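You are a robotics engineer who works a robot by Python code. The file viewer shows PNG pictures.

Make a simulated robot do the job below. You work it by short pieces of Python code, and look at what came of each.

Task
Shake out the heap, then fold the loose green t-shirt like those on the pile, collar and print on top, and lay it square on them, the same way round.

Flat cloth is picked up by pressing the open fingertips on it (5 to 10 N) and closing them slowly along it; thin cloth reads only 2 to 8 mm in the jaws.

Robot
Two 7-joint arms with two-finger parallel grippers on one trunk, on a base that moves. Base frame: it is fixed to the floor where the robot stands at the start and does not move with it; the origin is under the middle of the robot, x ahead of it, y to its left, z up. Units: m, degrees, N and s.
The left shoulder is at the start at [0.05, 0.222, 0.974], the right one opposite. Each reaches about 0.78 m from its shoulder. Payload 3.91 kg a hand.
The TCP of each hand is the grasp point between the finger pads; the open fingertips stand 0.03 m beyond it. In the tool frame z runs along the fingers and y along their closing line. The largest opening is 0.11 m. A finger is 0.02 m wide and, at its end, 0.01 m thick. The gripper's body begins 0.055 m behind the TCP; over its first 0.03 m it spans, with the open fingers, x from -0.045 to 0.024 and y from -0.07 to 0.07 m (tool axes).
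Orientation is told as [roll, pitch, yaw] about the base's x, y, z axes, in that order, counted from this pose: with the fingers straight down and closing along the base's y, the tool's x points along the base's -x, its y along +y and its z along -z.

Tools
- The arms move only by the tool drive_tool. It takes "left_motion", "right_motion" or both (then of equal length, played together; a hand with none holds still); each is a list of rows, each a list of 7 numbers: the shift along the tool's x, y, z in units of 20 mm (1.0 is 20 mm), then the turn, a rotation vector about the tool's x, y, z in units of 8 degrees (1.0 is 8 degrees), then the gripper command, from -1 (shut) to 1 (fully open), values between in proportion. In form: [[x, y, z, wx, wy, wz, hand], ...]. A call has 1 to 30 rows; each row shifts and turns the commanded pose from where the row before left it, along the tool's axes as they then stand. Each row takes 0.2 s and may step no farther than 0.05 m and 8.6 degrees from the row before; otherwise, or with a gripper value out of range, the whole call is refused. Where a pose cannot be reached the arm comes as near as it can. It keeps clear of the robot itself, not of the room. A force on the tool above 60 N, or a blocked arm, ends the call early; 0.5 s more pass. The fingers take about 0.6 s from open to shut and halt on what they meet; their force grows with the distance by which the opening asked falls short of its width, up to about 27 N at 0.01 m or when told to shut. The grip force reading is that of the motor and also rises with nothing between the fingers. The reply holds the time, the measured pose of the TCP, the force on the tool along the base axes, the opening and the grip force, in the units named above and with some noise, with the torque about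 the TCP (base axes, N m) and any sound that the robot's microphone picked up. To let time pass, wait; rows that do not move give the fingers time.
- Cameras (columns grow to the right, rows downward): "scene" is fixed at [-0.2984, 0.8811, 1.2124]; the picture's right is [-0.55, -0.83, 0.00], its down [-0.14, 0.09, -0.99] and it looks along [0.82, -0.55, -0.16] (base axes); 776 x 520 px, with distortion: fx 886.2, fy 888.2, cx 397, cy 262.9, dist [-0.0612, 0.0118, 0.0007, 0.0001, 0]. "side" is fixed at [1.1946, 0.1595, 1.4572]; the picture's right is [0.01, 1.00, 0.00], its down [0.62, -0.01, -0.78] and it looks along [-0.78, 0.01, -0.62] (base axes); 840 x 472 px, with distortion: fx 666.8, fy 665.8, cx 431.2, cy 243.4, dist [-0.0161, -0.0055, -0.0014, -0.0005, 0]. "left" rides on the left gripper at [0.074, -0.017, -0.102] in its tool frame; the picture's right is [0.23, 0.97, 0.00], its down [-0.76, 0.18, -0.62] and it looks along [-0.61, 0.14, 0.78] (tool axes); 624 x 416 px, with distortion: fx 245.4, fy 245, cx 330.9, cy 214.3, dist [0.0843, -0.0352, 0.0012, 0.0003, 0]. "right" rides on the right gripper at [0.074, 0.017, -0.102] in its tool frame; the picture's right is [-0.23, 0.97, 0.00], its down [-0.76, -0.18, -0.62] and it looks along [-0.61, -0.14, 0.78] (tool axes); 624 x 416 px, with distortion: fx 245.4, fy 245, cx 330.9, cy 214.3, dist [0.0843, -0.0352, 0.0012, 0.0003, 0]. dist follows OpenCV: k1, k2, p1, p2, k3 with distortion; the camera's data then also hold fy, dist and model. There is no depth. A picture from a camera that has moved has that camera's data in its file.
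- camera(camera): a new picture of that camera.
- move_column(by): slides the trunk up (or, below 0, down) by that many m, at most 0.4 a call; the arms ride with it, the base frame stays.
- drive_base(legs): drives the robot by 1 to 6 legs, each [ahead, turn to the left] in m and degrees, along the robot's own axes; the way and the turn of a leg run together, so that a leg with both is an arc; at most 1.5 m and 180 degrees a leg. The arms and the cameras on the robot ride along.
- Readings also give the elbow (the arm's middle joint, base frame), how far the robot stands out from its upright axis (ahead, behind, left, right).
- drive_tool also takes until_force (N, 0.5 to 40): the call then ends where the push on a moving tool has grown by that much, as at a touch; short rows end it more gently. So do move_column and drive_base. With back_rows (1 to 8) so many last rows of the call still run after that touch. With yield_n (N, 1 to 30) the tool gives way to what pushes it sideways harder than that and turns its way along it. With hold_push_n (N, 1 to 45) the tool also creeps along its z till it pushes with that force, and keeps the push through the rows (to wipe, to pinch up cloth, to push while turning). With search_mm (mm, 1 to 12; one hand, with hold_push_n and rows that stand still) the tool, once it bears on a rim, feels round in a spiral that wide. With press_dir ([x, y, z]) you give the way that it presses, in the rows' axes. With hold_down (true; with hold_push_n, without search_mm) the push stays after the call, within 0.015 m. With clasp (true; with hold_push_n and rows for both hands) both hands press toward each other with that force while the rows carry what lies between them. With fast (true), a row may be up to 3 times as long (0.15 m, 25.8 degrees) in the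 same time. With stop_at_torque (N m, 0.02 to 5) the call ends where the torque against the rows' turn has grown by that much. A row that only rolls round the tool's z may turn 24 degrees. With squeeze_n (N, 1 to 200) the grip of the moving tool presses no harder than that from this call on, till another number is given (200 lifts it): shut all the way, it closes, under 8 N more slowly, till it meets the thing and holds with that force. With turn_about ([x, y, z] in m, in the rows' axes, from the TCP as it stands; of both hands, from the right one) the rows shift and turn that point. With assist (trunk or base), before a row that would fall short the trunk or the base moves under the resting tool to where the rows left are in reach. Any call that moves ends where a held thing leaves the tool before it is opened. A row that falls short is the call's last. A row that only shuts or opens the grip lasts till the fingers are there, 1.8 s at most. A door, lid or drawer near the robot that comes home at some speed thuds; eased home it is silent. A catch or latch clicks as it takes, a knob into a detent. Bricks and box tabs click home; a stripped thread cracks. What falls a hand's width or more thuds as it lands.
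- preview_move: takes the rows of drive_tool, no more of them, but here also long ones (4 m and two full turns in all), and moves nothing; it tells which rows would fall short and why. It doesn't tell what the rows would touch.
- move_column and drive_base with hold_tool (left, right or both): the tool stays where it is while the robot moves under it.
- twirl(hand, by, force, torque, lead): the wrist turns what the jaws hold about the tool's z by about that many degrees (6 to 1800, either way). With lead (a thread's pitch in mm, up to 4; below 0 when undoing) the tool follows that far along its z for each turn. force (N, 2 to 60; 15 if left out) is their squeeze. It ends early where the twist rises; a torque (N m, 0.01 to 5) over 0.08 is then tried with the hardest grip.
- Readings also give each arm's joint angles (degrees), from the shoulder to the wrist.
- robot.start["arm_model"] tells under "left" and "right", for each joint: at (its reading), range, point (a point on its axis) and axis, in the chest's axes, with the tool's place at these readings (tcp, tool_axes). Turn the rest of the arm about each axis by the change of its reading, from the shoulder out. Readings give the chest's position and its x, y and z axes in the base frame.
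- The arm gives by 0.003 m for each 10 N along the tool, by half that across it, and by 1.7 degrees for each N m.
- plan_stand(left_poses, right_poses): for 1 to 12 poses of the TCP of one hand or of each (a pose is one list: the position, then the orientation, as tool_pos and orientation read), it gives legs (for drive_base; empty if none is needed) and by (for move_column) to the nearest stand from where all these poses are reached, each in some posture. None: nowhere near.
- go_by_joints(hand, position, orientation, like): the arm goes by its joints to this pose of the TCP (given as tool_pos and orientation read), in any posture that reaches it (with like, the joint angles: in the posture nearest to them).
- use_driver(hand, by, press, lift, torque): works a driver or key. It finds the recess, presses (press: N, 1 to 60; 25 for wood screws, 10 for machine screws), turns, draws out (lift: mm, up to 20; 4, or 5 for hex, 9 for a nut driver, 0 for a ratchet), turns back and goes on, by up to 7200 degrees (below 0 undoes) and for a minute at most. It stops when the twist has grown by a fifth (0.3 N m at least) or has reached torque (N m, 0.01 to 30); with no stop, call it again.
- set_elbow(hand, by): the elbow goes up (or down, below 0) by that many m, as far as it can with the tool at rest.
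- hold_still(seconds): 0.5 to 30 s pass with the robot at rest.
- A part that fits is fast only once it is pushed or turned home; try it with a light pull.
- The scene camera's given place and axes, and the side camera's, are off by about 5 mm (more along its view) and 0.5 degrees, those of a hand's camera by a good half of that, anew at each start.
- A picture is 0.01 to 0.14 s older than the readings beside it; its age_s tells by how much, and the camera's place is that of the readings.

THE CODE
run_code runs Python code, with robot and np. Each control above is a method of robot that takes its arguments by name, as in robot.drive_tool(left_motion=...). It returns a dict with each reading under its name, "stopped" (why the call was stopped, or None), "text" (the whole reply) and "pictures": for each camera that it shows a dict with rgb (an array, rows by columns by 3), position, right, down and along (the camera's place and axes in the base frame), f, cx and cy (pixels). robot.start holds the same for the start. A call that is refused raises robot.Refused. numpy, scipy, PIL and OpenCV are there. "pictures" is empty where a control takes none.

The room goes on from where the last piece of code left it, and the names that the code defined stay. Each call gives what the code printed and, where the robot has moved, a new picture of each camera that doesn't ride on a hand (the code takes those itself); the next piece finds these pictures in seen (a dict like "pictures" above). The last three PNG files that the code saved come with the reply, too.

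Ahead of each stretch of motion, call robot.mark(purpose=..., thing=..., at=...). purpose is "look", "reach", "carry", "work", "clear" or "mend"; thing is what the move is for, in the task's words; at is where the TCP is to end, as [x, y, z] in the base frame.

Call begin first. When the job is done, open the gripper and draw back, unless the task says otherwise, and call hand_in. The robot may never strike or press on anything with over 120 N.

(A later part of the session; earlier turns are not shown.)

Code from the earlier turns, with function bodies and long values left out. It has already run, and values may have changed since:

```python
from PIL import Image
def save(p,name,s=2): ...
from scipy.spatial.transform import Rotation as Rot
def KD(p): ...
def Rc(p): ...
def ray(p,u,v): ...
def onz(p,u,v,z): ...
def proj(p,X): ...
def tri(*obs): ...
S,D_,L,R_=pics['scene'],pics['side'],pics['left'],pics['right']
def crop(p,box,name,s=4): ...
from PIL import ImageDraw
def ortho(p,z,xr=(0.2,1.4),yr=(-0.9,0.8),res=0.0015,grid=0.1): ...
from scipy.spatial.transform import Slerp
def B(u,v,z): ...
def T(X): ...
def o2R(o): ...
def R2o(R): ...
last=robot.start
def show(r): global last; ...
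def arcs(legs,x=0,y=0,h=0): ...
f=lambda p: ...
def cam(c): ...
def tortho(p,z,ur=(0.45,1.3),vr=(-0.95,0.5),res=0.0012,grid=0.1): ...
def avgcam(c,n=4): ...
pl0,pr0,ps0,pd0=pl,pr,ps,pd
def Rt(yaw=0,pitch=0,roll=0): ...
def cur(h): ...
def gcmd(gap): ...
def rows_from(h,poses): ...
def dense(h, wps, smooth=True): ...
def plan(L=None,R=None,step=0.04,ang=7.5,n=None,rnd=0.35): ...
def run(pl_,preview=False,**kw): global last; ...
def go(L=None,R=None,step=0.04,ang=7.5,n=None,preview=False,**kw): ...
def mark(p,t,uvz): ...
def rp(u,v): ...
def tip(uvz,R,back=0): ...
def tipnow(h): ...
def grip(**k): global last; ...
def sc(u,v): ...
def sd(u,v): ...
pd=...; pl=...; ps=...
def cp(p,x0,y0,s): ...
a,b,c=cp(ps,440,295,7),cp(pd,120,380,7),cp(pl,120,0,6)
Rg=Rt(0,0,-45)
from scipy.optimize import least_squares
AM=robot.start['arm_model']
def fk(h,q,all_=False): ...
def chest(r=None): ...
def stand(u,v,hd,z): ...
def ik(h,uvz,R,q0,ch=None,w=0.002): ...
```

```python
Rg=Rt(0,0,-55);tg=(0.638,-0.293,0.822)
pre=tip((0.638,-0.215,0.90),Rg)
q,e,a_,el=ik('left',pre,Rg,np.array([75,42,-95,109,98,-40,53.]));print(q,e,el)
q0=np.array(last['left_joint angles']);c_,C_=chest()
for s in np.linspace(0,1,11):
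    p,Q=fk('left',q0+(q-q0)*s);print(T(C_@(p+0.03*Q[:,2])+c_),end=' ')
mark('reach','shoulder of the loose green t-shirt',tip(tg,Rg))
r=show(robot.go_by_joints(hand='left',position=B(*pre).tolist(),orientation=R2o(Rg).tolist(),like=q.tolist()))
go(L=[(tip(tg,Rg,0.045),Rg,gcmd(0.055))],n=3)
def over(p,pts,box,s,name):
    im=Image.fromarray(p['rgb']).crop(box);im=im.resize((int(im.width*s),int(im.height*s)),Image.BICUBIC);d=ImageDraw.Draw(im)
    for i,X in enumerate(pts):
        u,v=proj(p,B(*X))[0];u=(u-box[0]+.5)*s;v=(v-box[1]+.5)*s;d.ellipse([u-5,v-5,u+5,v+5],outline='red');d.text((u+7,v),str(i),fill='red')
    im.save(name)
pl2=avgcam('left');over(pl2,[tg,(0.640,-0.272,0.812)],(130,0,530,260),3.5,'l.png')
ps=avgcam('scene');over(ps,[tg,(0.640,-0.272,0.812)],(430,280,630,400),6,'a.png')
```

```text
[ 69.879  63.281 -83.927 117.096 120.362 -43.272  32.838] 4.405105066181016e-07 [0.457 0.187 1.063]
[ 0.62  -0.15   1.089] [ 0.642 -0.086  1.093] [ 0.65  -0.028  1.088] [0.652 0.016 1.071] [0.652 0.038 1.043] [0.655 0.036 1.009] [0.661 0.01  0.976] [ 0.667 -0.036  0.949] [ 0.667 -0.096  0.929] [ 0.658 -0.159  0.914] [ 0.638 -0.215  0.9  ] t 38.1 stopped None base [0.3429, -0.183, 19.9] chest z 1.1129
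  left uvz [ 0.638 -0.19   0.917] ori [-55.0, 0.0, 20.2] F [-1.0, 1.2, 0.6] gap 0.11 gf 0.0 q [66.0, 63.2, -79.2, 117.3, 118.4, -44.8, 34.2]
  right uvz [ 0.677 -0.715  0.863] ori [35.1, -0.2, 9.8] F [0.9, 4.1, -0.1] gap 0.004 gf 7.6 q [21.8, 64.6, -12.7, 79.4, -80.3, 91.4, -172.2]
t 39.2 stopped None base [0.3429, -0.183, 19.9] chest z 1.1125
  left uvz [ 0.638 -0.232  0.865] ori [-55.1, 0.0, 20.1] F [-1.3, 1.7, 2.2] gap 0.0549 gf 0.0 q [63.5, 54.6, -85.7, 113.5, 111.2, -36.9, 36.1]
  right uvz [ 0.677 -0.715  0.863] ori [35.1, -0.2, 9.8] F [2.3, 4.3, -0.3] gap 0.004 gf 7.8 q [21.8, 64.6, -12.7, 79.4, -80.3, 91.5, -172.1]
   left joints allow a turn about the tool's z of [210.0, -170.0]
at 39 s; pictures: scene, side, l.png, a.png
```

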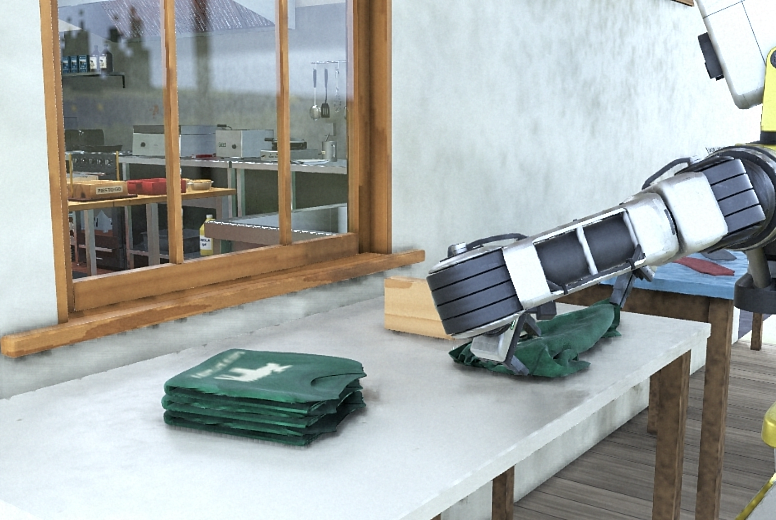

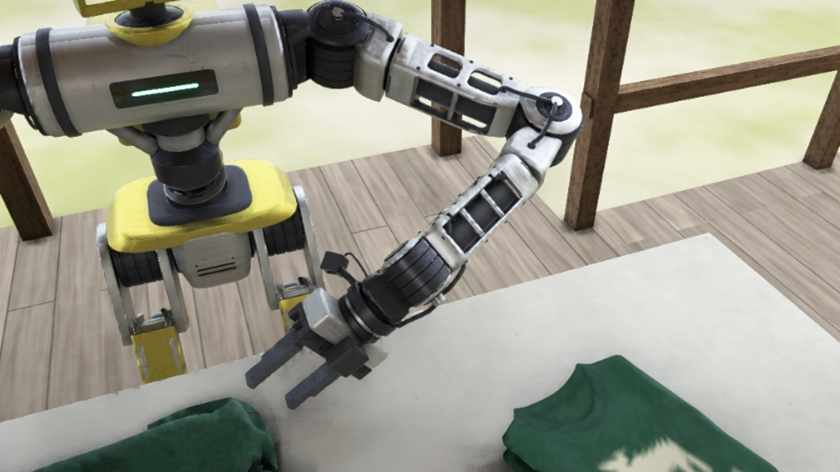

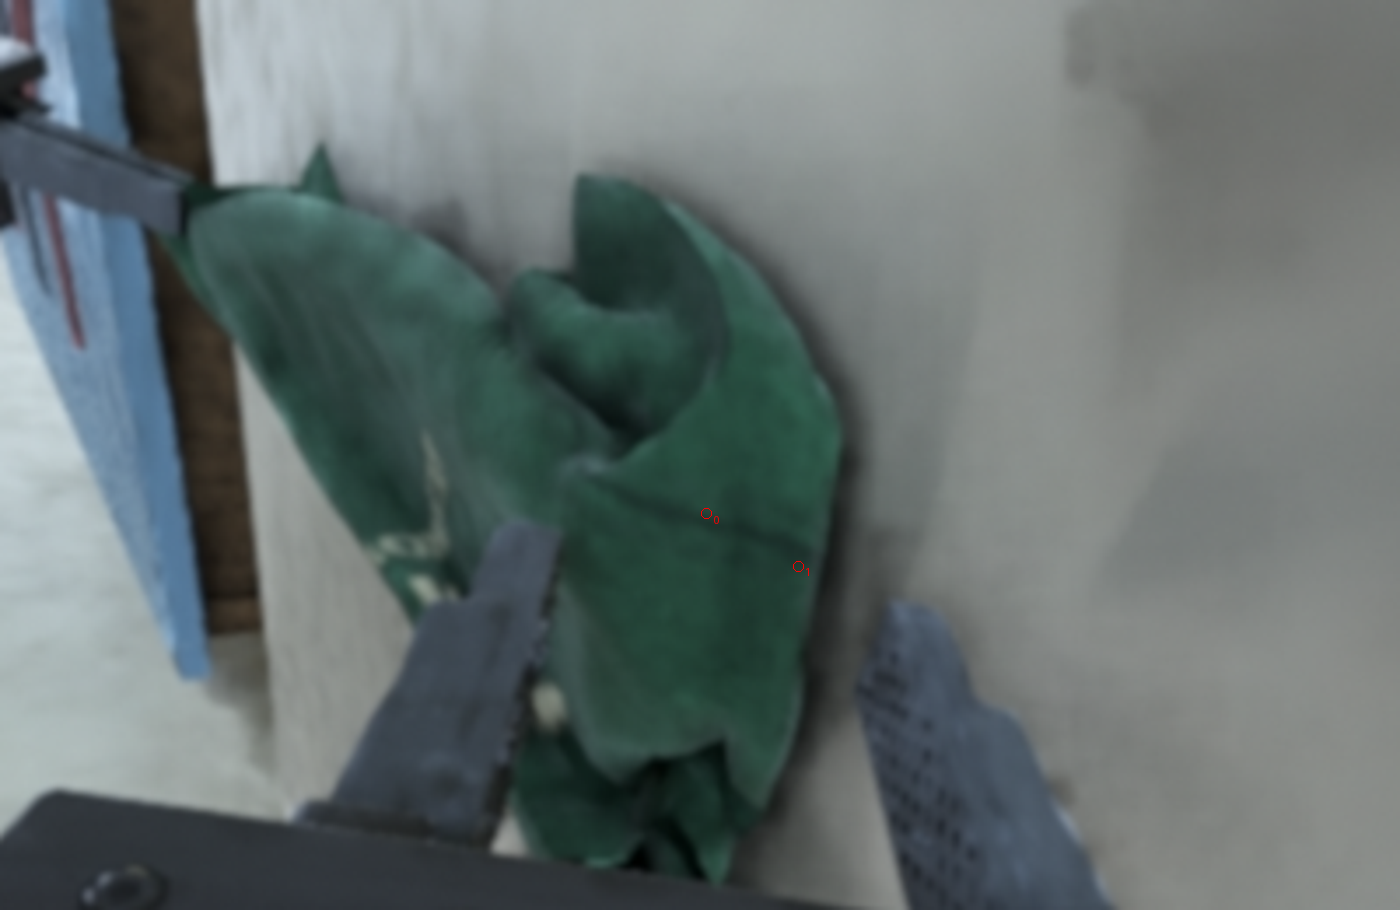

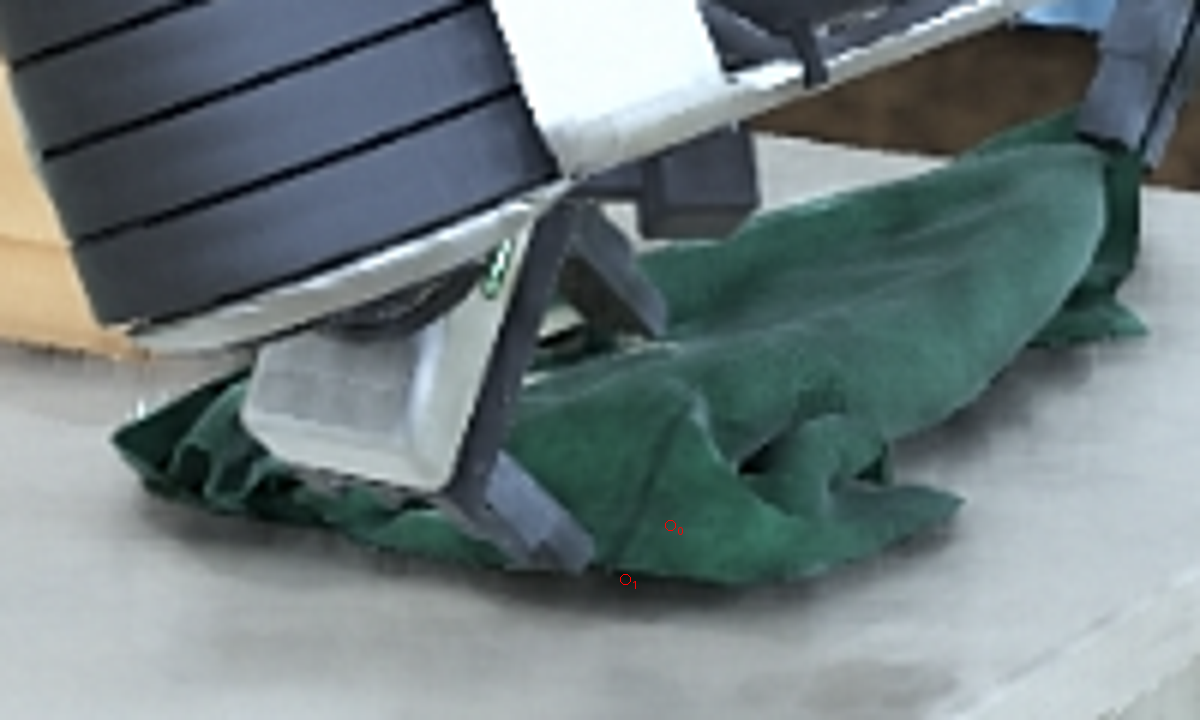

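```python
d=cp(pl2,130,0,3.5)
for nm,o in [('seam',[d(824,558),c(757,435)]),('cuff',[d(580,175),c(145,42)]),('ridge',[d(590,478),c(550,405)])]:
    X,e=tri(*o);print(nm,T(X),e)
# scene/side camera bias from the known finger tips
p_,R_l=cur('left')
for sgn in (1,-1):
    X=p_+0.03*R_l[:,2]+sgn*0.0325*R_l[:,1];print(T(X),proj(ps,X),proj(pd,X))
pd=avgcam('side');crop(pd,(220,330,340,430),'b.png',9)
```

```text
seam [ 0.64  -0.272  0.804] [0.0004, 0.0004]
cuff [ 0.597 -0.399  0.801] [0.0004, 0.0004]
ridge [ 0.636 -0.306  0.844] [0.0006, 0.0006]
[ 0.638 -0.238  0.822] [[524.773 375.472]] [[288.007 394.   ]]
[ 0.638 -0.275  0.875] [[537.046 336.653]] [[249.005 373.07 ]]
at 39 s; pictures: b.png
```

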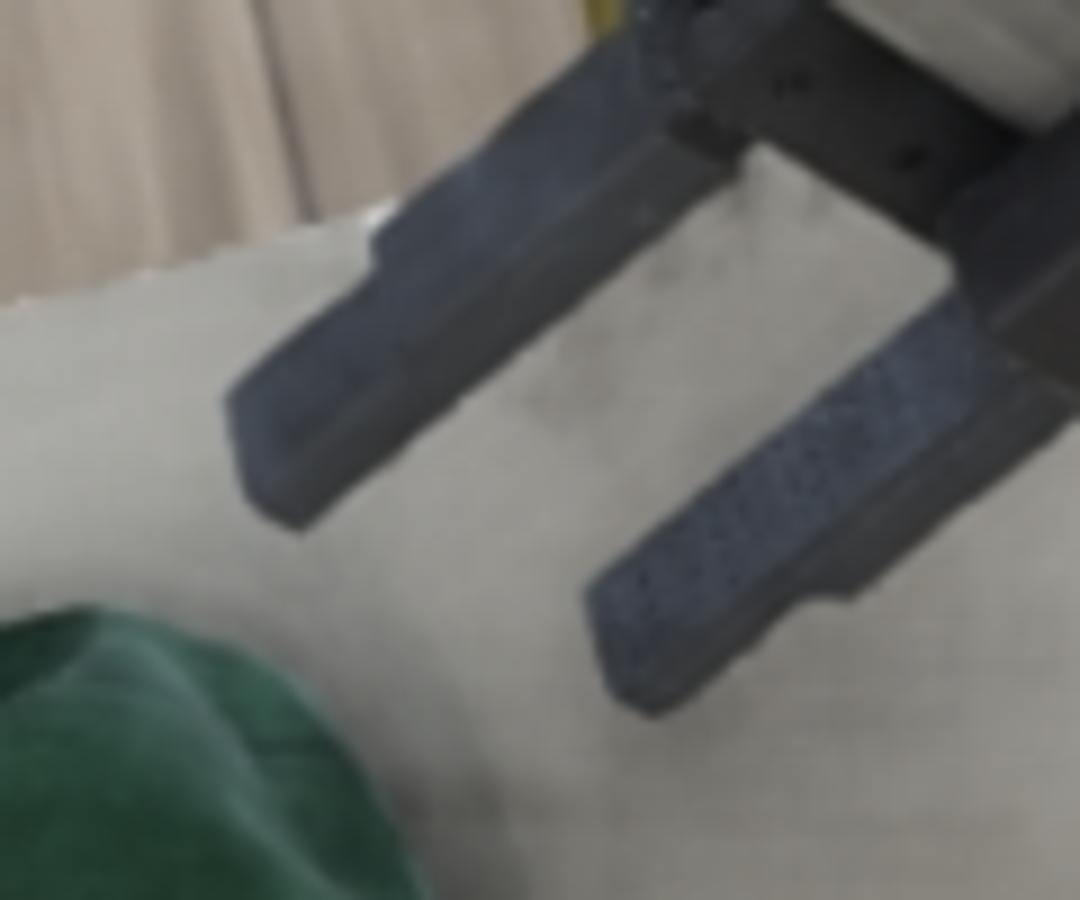

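```python
OFF={'side':(0,8.5),'scene':(0,-3)}
def cam(c):
    p=dict(robot.camera(camera=c)['pictures'][c])
    if c in OFF: p['cx']+=OFF[c][0];p['cy']+=OFF[c][1]
    return p
X,e=tri((L,521.5,82),(pl0,572,42));print('table corner',T(X),e)
tg=(0.639,-0.297,0.820)
go(L=[(tip((0.639,-0.278,0.822),Rg),Rg,None),(tip(tg,Rg),Rg,None)],n=4,until_force=7)
grip(left=-1)
pl2=avgcam('left');over(pl2,[],(130,0,530,260),3.5,'l.png')
```

```text
table corner [0.52  0.473 0.793] [0.0009, 0.0009]
t 41.3 stopped stopped in row 3 (left hand): the force on the tool changed by as much as was asked; the commanded pose now lies on the row's line, as far along as the tool got base [0.3429, -0.183, 19.9] chest z 1.1125
  left uvz [ 0.639 -0.247  0.848] ori [-54.9, 0.0, 20.1] F [-0.7, 1.5, 2.2] gap 0.0547 gf 0.0 q [62.1, 51.2, -86.9, 111.4, 108.3, -35.0, 37.2]
  right uvz [ 0.677 -0.715  0.863] ori [35.1, -0.1, 9.8] F [1.6, 5.1, 0.0] gap 0.004 gf 7.7 q [21.8, 64.6, -12.7, 79.4, -80.3, 91.5, -172.1]
   left joints allow a turn about the tool's z of [210.0, -170.0]
   stopped in row 3 (left hand) the force on the tool changed by as much as was asked; the commanded pose now lies on the row's line, as far along as the tool got
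t 42.2 stopped None base [0.3429, -0.183, 19.9] chest z 1.1125
  left uvz [ 0.639 -0.248  0.848] ori [-55.0, 0.0, 20.0] F [-0.5, 0.4, 1.0] gap 0.0 gf 21.9 q [62.1, 51.2, -86.9, 111.4, 108.3, -34.9, 37.2]
  right uvz [ 0.677 -0.715  0.863] ori [35.1, -0.2, 9.8] F [1.7, 5.0, -0.1] gap 0.004 gf 7.4 q [21.8, 64.6, -12.7, 79.4, -80.3, 91.5, -172.1]
at 42 s; pictures: scene, side, l.png
```

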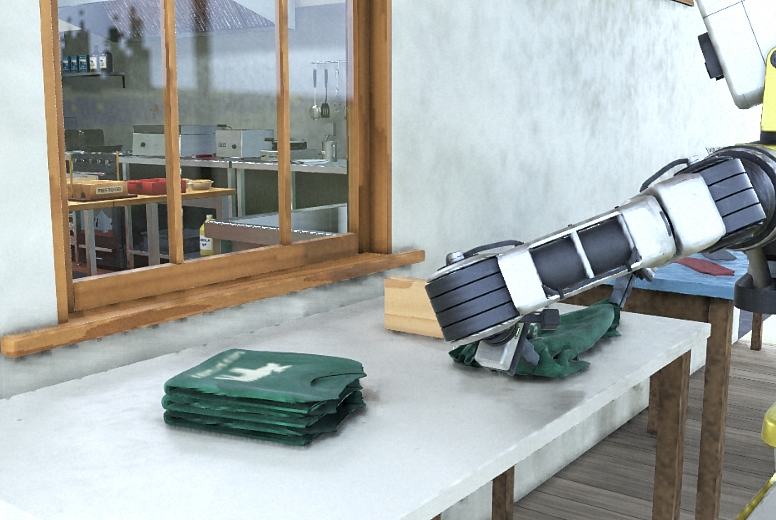

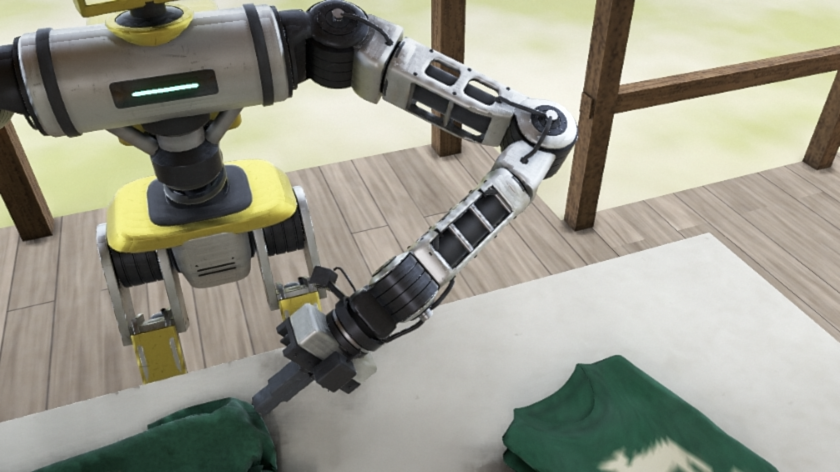

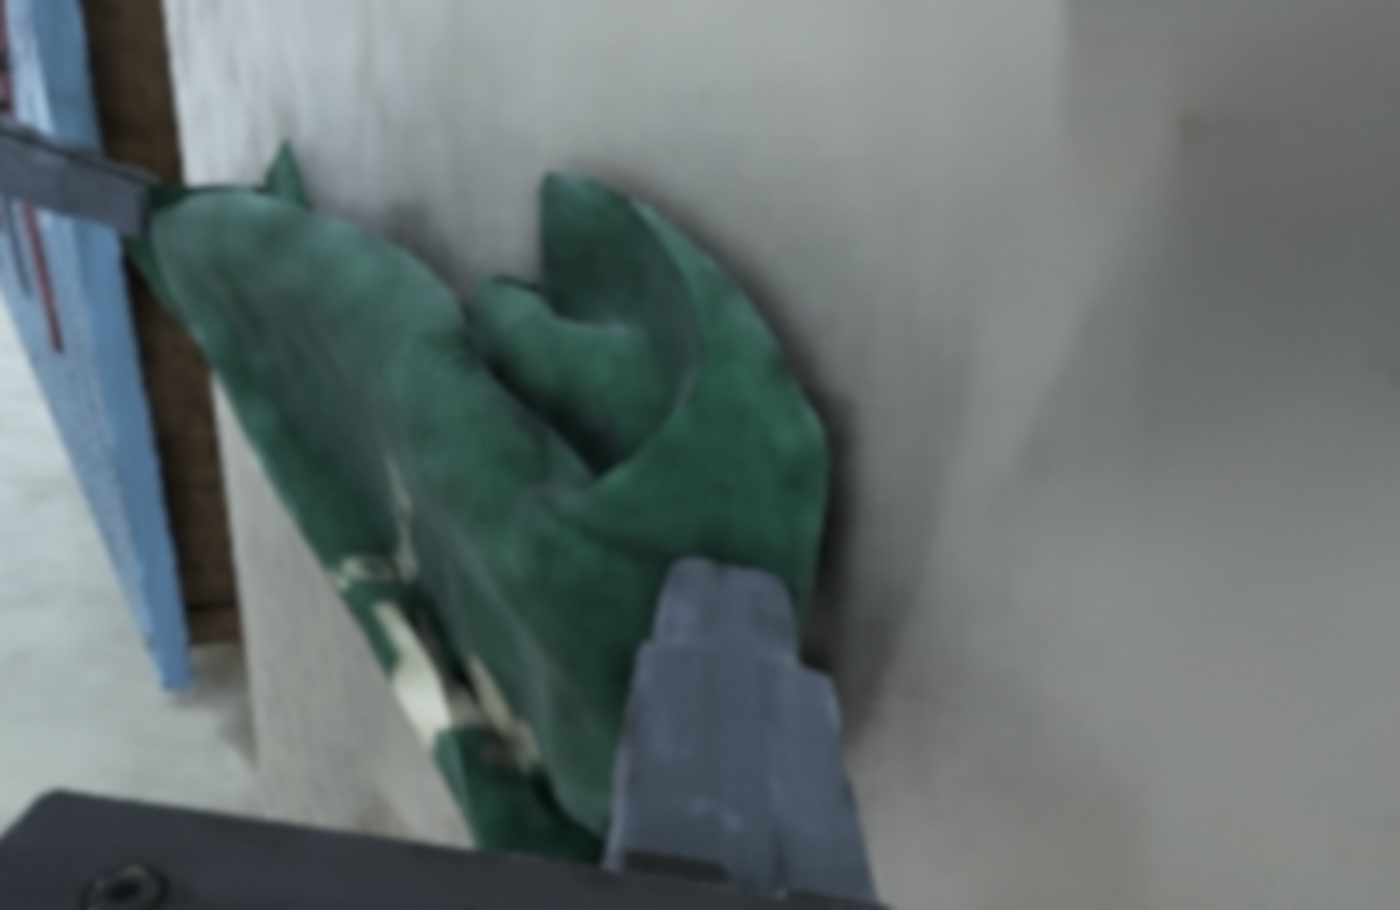

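```python
ZT=0.80
print(tipnow('left'))
tg=(0.639,-0.298,0.8295)
mark('mend','shoulder of the loose green t-shirt',tip(tg,Rg))
grip(left=gcmd(0.05))
r=go(L=[(tip((0.639,-0.276,0.8295),Rg),Rg,None),(tip(tg,Rg),Rg,None)],n=4)
pl2=avgcam('left');over(pl2,[],(130,0,530,260),3.5,'l.png')
pd=avgcam('side');crop(pd,(180,360,340,472),'b.png',7)
```

```text
[ 0.639 -0.272  0.831]
t 42.9 stopped None base [0.3429, -0.183, 19.9] chest z 1.1125
  left uvz [ 0.639 -0.248  0.848] ori [-55.0, 0.0, 20.0] F [-0.6, 0.5, 1.1] gap 0.0499 gf 0.1 q [62.1, 51.2, -86.9, 111.4, 108.3, -34.9, 37.2]
  right uvz [ 0.677 -0.715  0.863] ori [35.1, -0.2, 9.8] F [1.7, 5.0, 0.0] gap 0.004 gf 7.7 q [21.8, 64.6, -12.7, 79.4, -80.3, 91.5, -172.1]
t 44.0 stopped None base [0.3429, -0.183, 19.9] chest z 1.1125
  left uvz [ 0.639 -0.274  0.847] ori [-54.9, 0.0, 20.1] F [-2.2, 0.6, 0.3] gap 0.0499 gf 0.1 q [63.2, 46.7, -88.5, 110.5, 103.6, -33.0, 43.2]
  right uvz [ 0.678 -0.715  0.863] ori [35.1, -0.2, 9.8] F [1.8, 4.9, 0.0] gap 0.004 gf 7.3 q [21.8, 64.6, -12.7, 79.4, -80.3, 91.5, -172.1]
   left joints allow a turn about the tool's z of [210.0, -170.0]
at 44 s; pictures: scene, side, l.png, b.png
```

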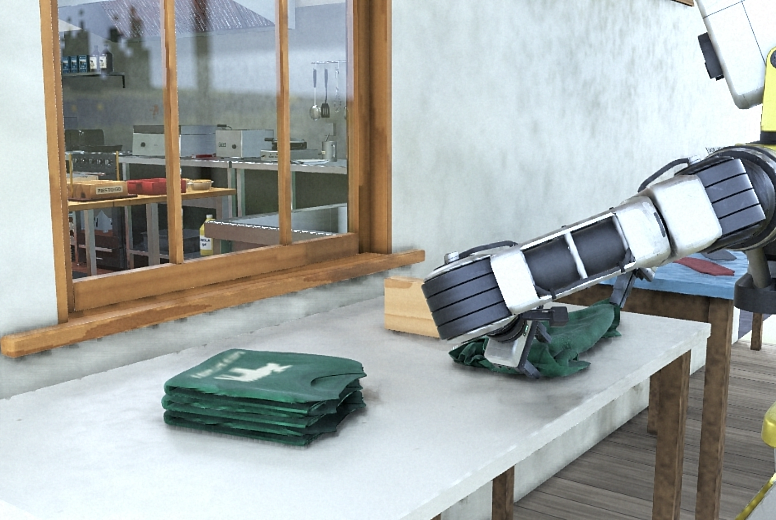

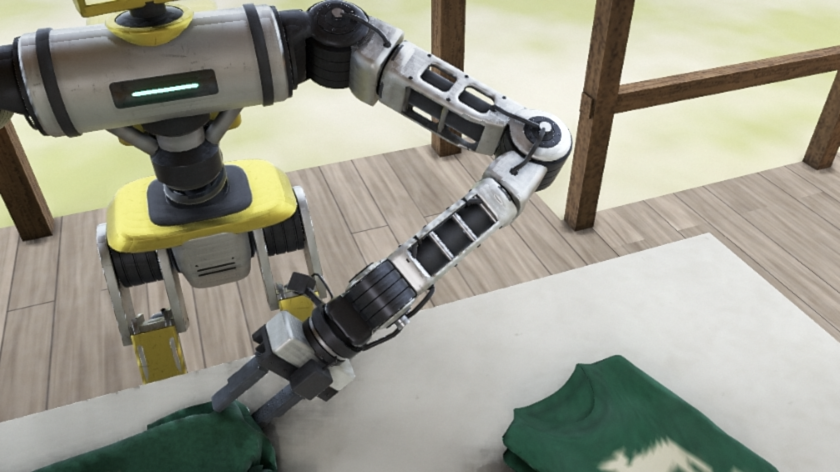

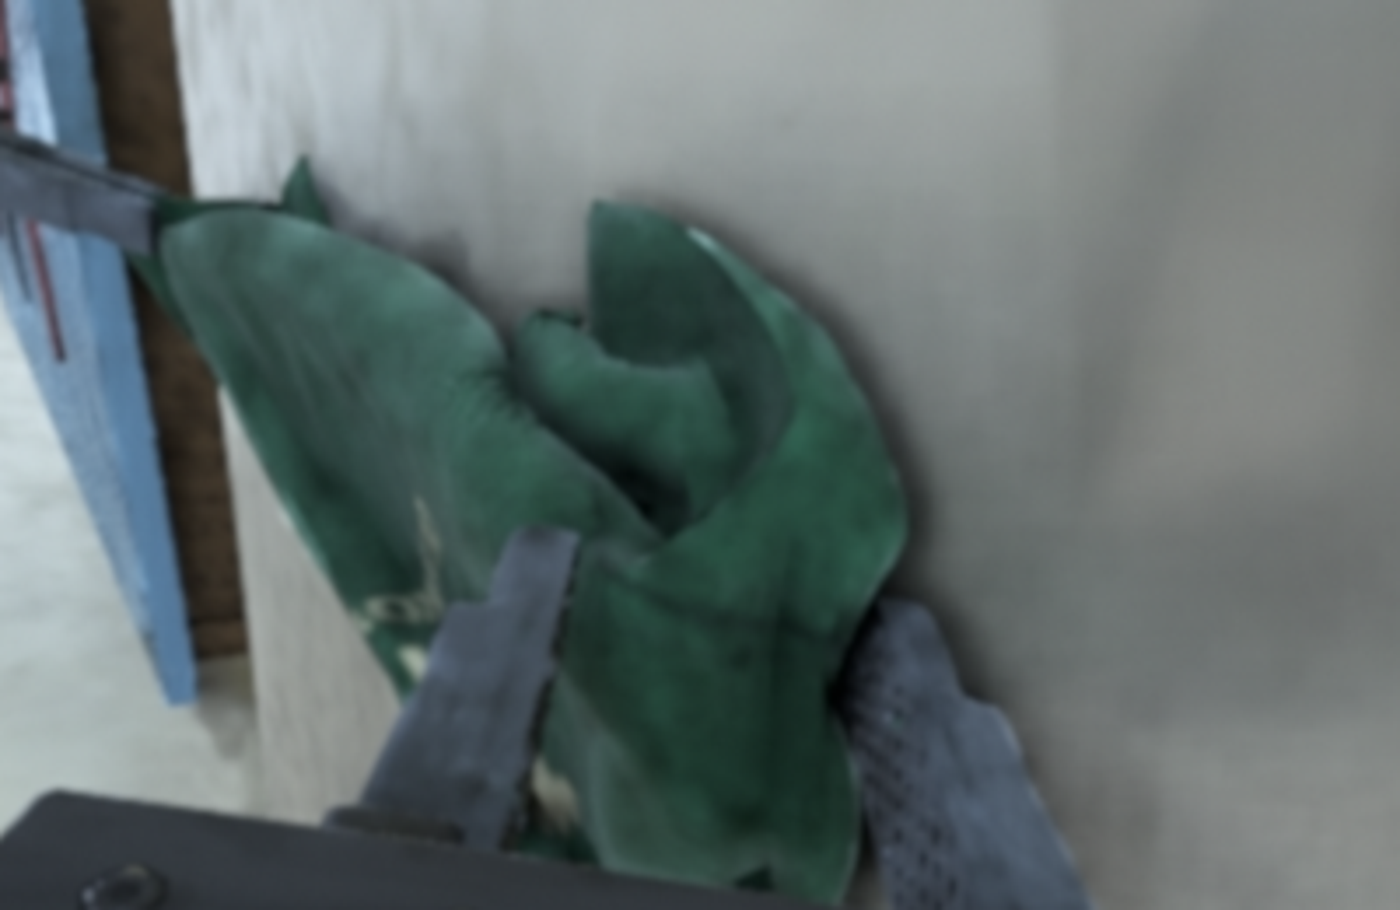

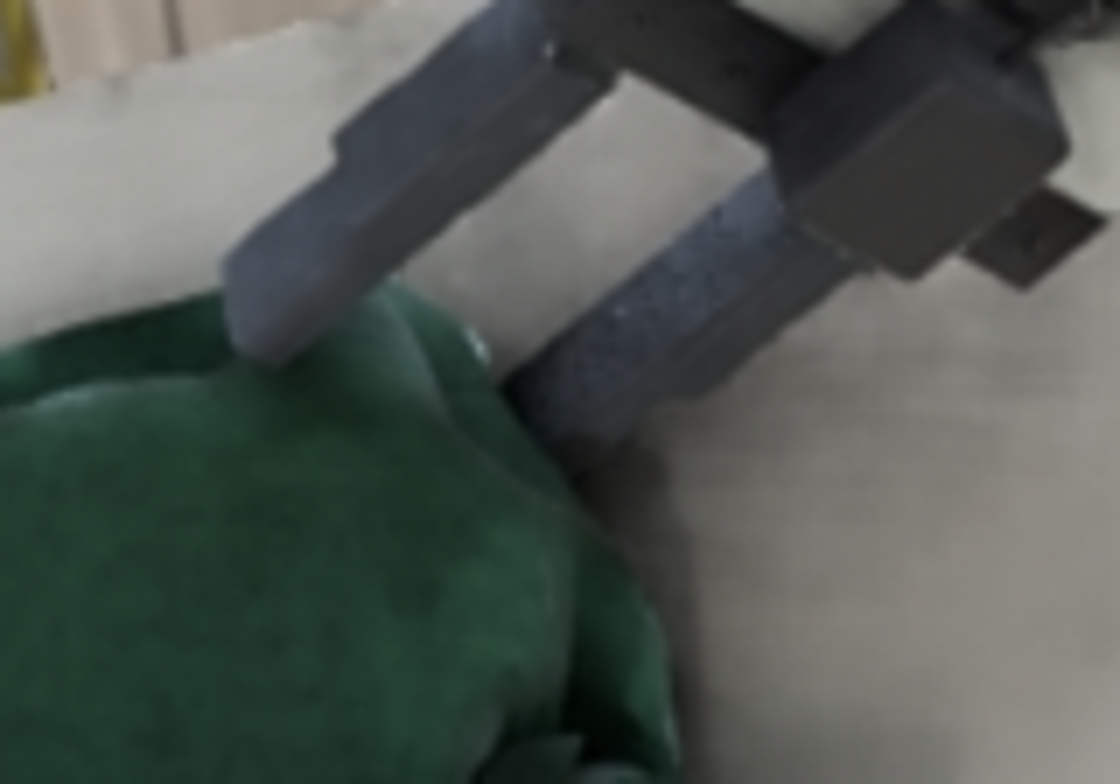

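```python
tg2=(0.639,-0.294,0.811)
r=go(L=[(tip((0.639,-0.305,0.8295),Rg),Rg,gcmd(0.048)),(tip(tg2,Rg),Rg,-1),(None,None,-1)],step=0.006,n=8)
pl2=avgcam('left');over(pl2,[],(130,0,530,260),3.5,'l.png')
pd=avgcam('side');crop(pd,(180,360,340,472),'b.png',7)
```

```text
t 46.0 stopped None base [0.3429, -0.183, 19.9] chest z 1.1125
  left uvz [ 0.639 -0.269  0.828] ori [-55.0, -0.1, 20.0] F [-0.8, 0.9, 1.9] gap 0.0041 gf 26.9 q [60.2, 46.7, -88.0, 108.5, 104.8, -32.6, 38.8]
  right uvz [ 0.677 -0.715  0.863] ori [35.1, -0.2, 9.8] F [1.8, 5.1, -0.1] gap 0.004 gf 8.0 q [21.8, 64.6, -12.7, 79.4, -80.3, 91.5, -172.1]
   left joints allow a turn about the tool's z of [210.0, -170.0]
at 46 s; pictures: scene, side, l.png, b.png
```

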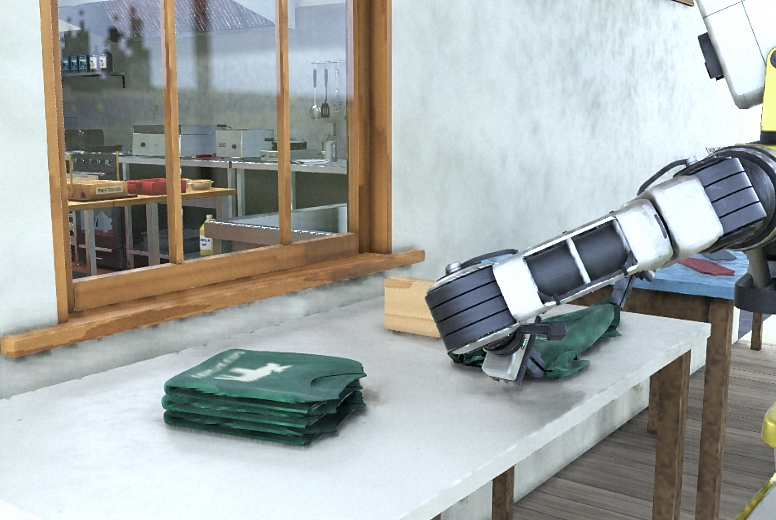

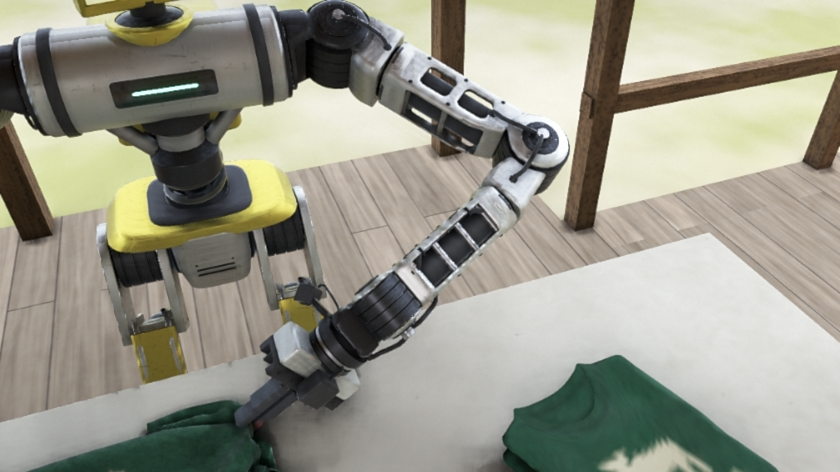

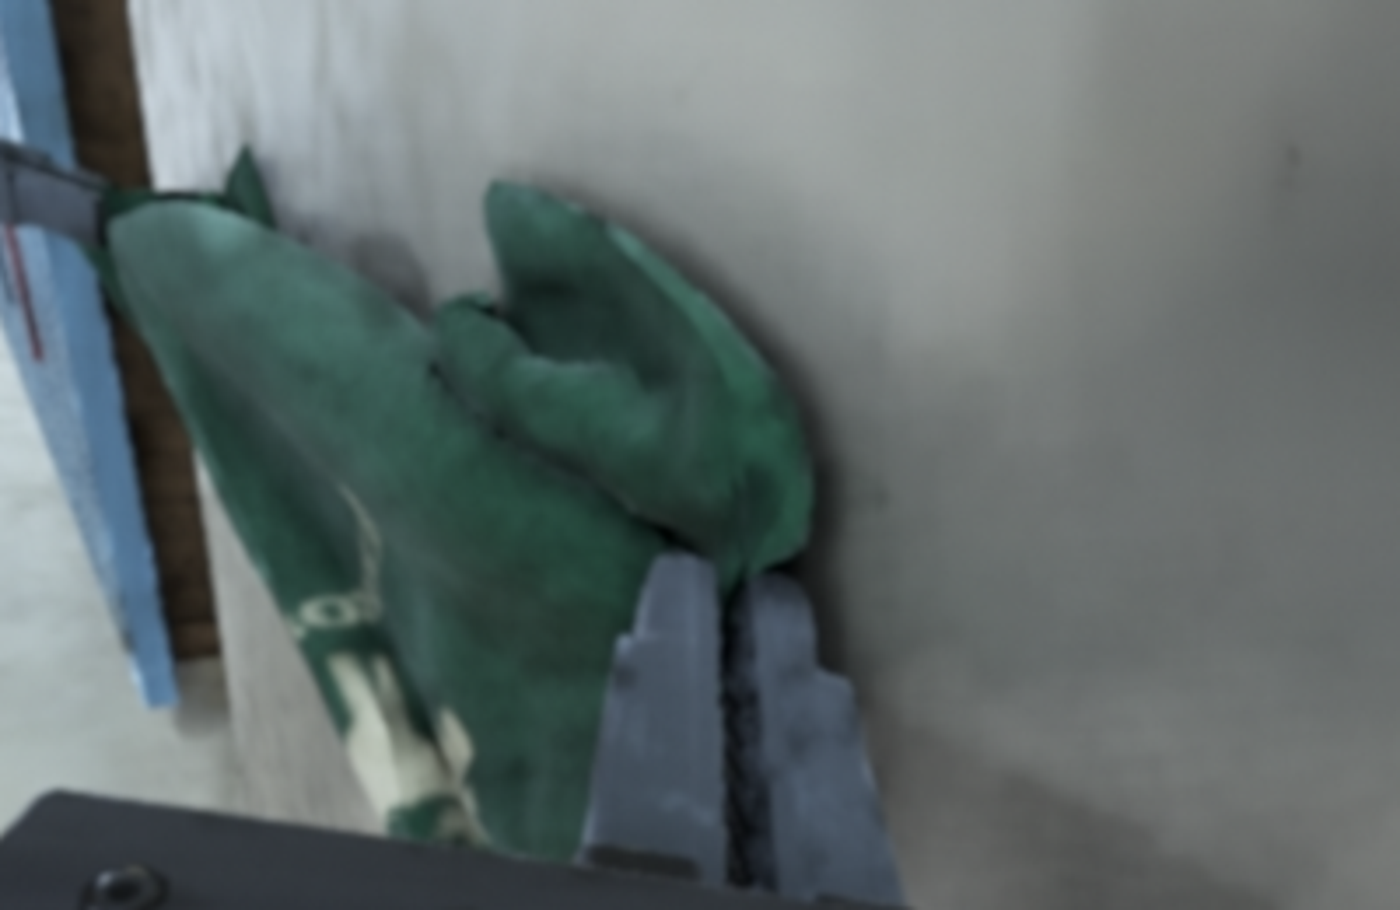

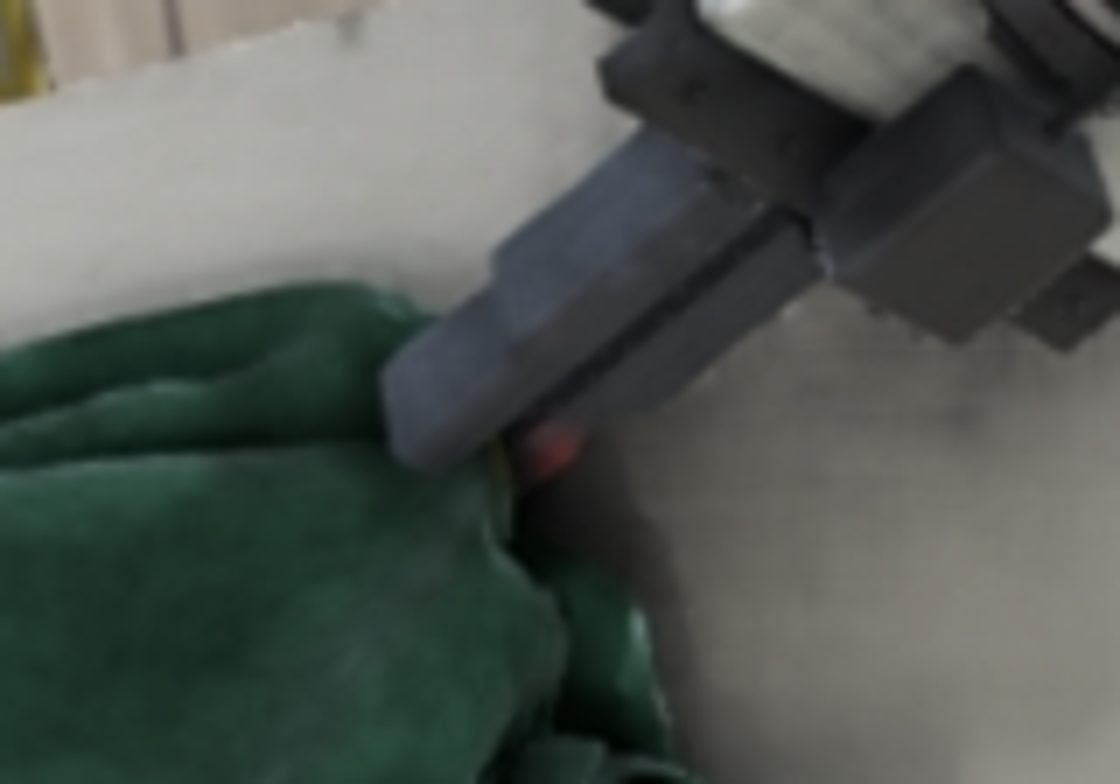

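```python
Rl=Rt(-80,0,55);t1=(0.64,-0.24,1.33)
Rm=Slerp([0,1],Rot.from_matrix([Rg,Rl]))(0.25).as_matrix()
wl=[(None,None,None),(tip((0.64,-0.33,0.98),Rm),Rm,None),(tip(t1,Rl),Rl,None)]
Rr=Rt(-20,0,40)
wr=[(None,None,gcmd(0.05)),((0.66,-0.73,0.96),Rr,None),((0.62,-0.66,1.08),Rr,None)]
print(ik('left',wl[-1][0],Rl,np.array(last['left_joint angles'])))
r=go(L=wl,R=wr,preview=True)
if 'every row' in r['text']:
    mark('work','shake out the loose green t-shirt, lifted by a shoulder',wl[-1][0])
    grip(right=gcmd(0.05))
    go(L=wl[1:],R=wr[1:])
    ps,pd,pl,pr=[avgcam(c,2) for c in ['scene','side','left','right']]
    save(pl,'l.png');save(pr,'r.png');crop(pd,(60,0,460,472),'b.png',2.2)
```

```text
(array([ 149.926,   17.905,  -82.532,   94.676,   93.992, -106.984,   -6.824]), np.float64(8.14796417228501e-07), np.float64(0.00013789413367566494), array([0.455, 0.002, 1.364]))
left hand would fall short: row 16, 17, 18 (row 16: the arm would meet the robot's body; short by 0.006 m and 2.0 degrees; the last pose is in reach with the trunk moved by -0.05 m; with assist the robot looks for a place from which the rows are in reach)
at 46 s; pictures: scene, side
```

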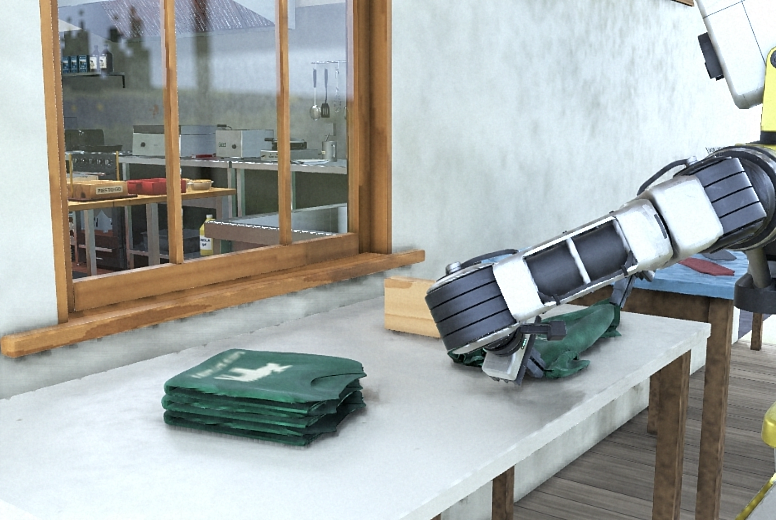

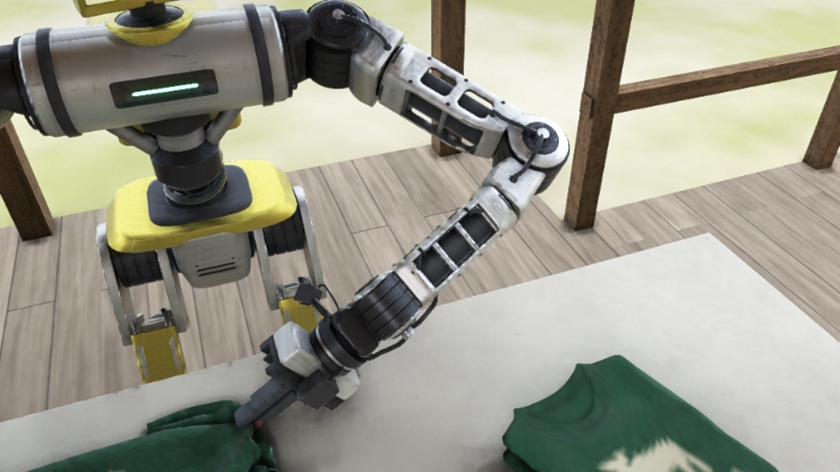

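```python
def Rf(f,x):
    f=B(*f);f/=np.linalg.norm(f);x=B(*x);x=x-f*(x@f);x/=np.linalg.norm(x);return np.array([x,np.cross(f,x),f]).T
Rl=Rf((0.72,-0.35,-0.6),(0,1,0));t1=(0.68,-0.17,1.33)
Rm=Slerp([0,1],Rot.from_matrix([Rg,Rl]))(0.25).as_matrix()
wl=[(None,None,None),(tip((0.65,-0.32,0.98),Rm),Rm,None),(tip(t1,Rl),Rl,None)]
r=go(L=wl,R=wr,preview=True)
if 'every row' in r['text']:
    mark('work','shake out the loose green t-shirt, lifted by a shoulder',wl[-1][0])
    grip(right=gcmd(0.05))
    go(L=wl[1:],R=wr[1:])
    ps,pd,pl,pr=[avgcam(c,2) for c in ['scene','side','left','right']]
    save(pl,'l.png');save(pr,'r.png');crop(pd,(100,0,500,472),'b.png',2.2)
```

```text
every row is in reach
t 46.6 stopped None base [0.3429, -0.183, 19.9] chest z 1.1125
  left uvz [ 0.639 -0.269  0.828] ori [-55.0, 0.0, 19.9] F [-1.0, 1.2, 1.9] gap 0.0041 gf 27.2 q [60.2, 46.7, -88.1, 108.6, 104.7, -32.6, 38.8]
  right uvz [ 0.677 -0.715  0.863] ori [35.1, -0.2, 9.8] F [1.8, 4.7, -0.2] gap 0.0497 gf 0.0 q [21.8, 64.6, -12.7, 79.4, -80.3, 91.5, -172.1]
t 50.8 stopped None base [0.3429, -0.183, 19.9] chest z 1.1131
  left uvz [ 0.658 -0.159  1.348] ori [52.2, -13.1, -85.6] F [-0.2, -0.5, 1.2] gap 0.004 gf 27.0 q [130.2, 42.9, -64.8, 100.1, 96.8, -92.5, -32.4]
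  right uvz [ 0.62 -0.66  1.08] ori [39.9, 0.0, 0.4] F [1.3, 5.3, 1.9] gap 0.0497 gf 0.0 q [7.8, 83.0, 20.3, 103.8, -57.3, 94.1, -138.0]
   left joints allow a turn about the tool's z of [140.0, -200.0]
   right joints allow a turn about the tool's z of [310.0, -40.0]
at 51 s; pictures: scene, side, l.png, r.png, b.png
```

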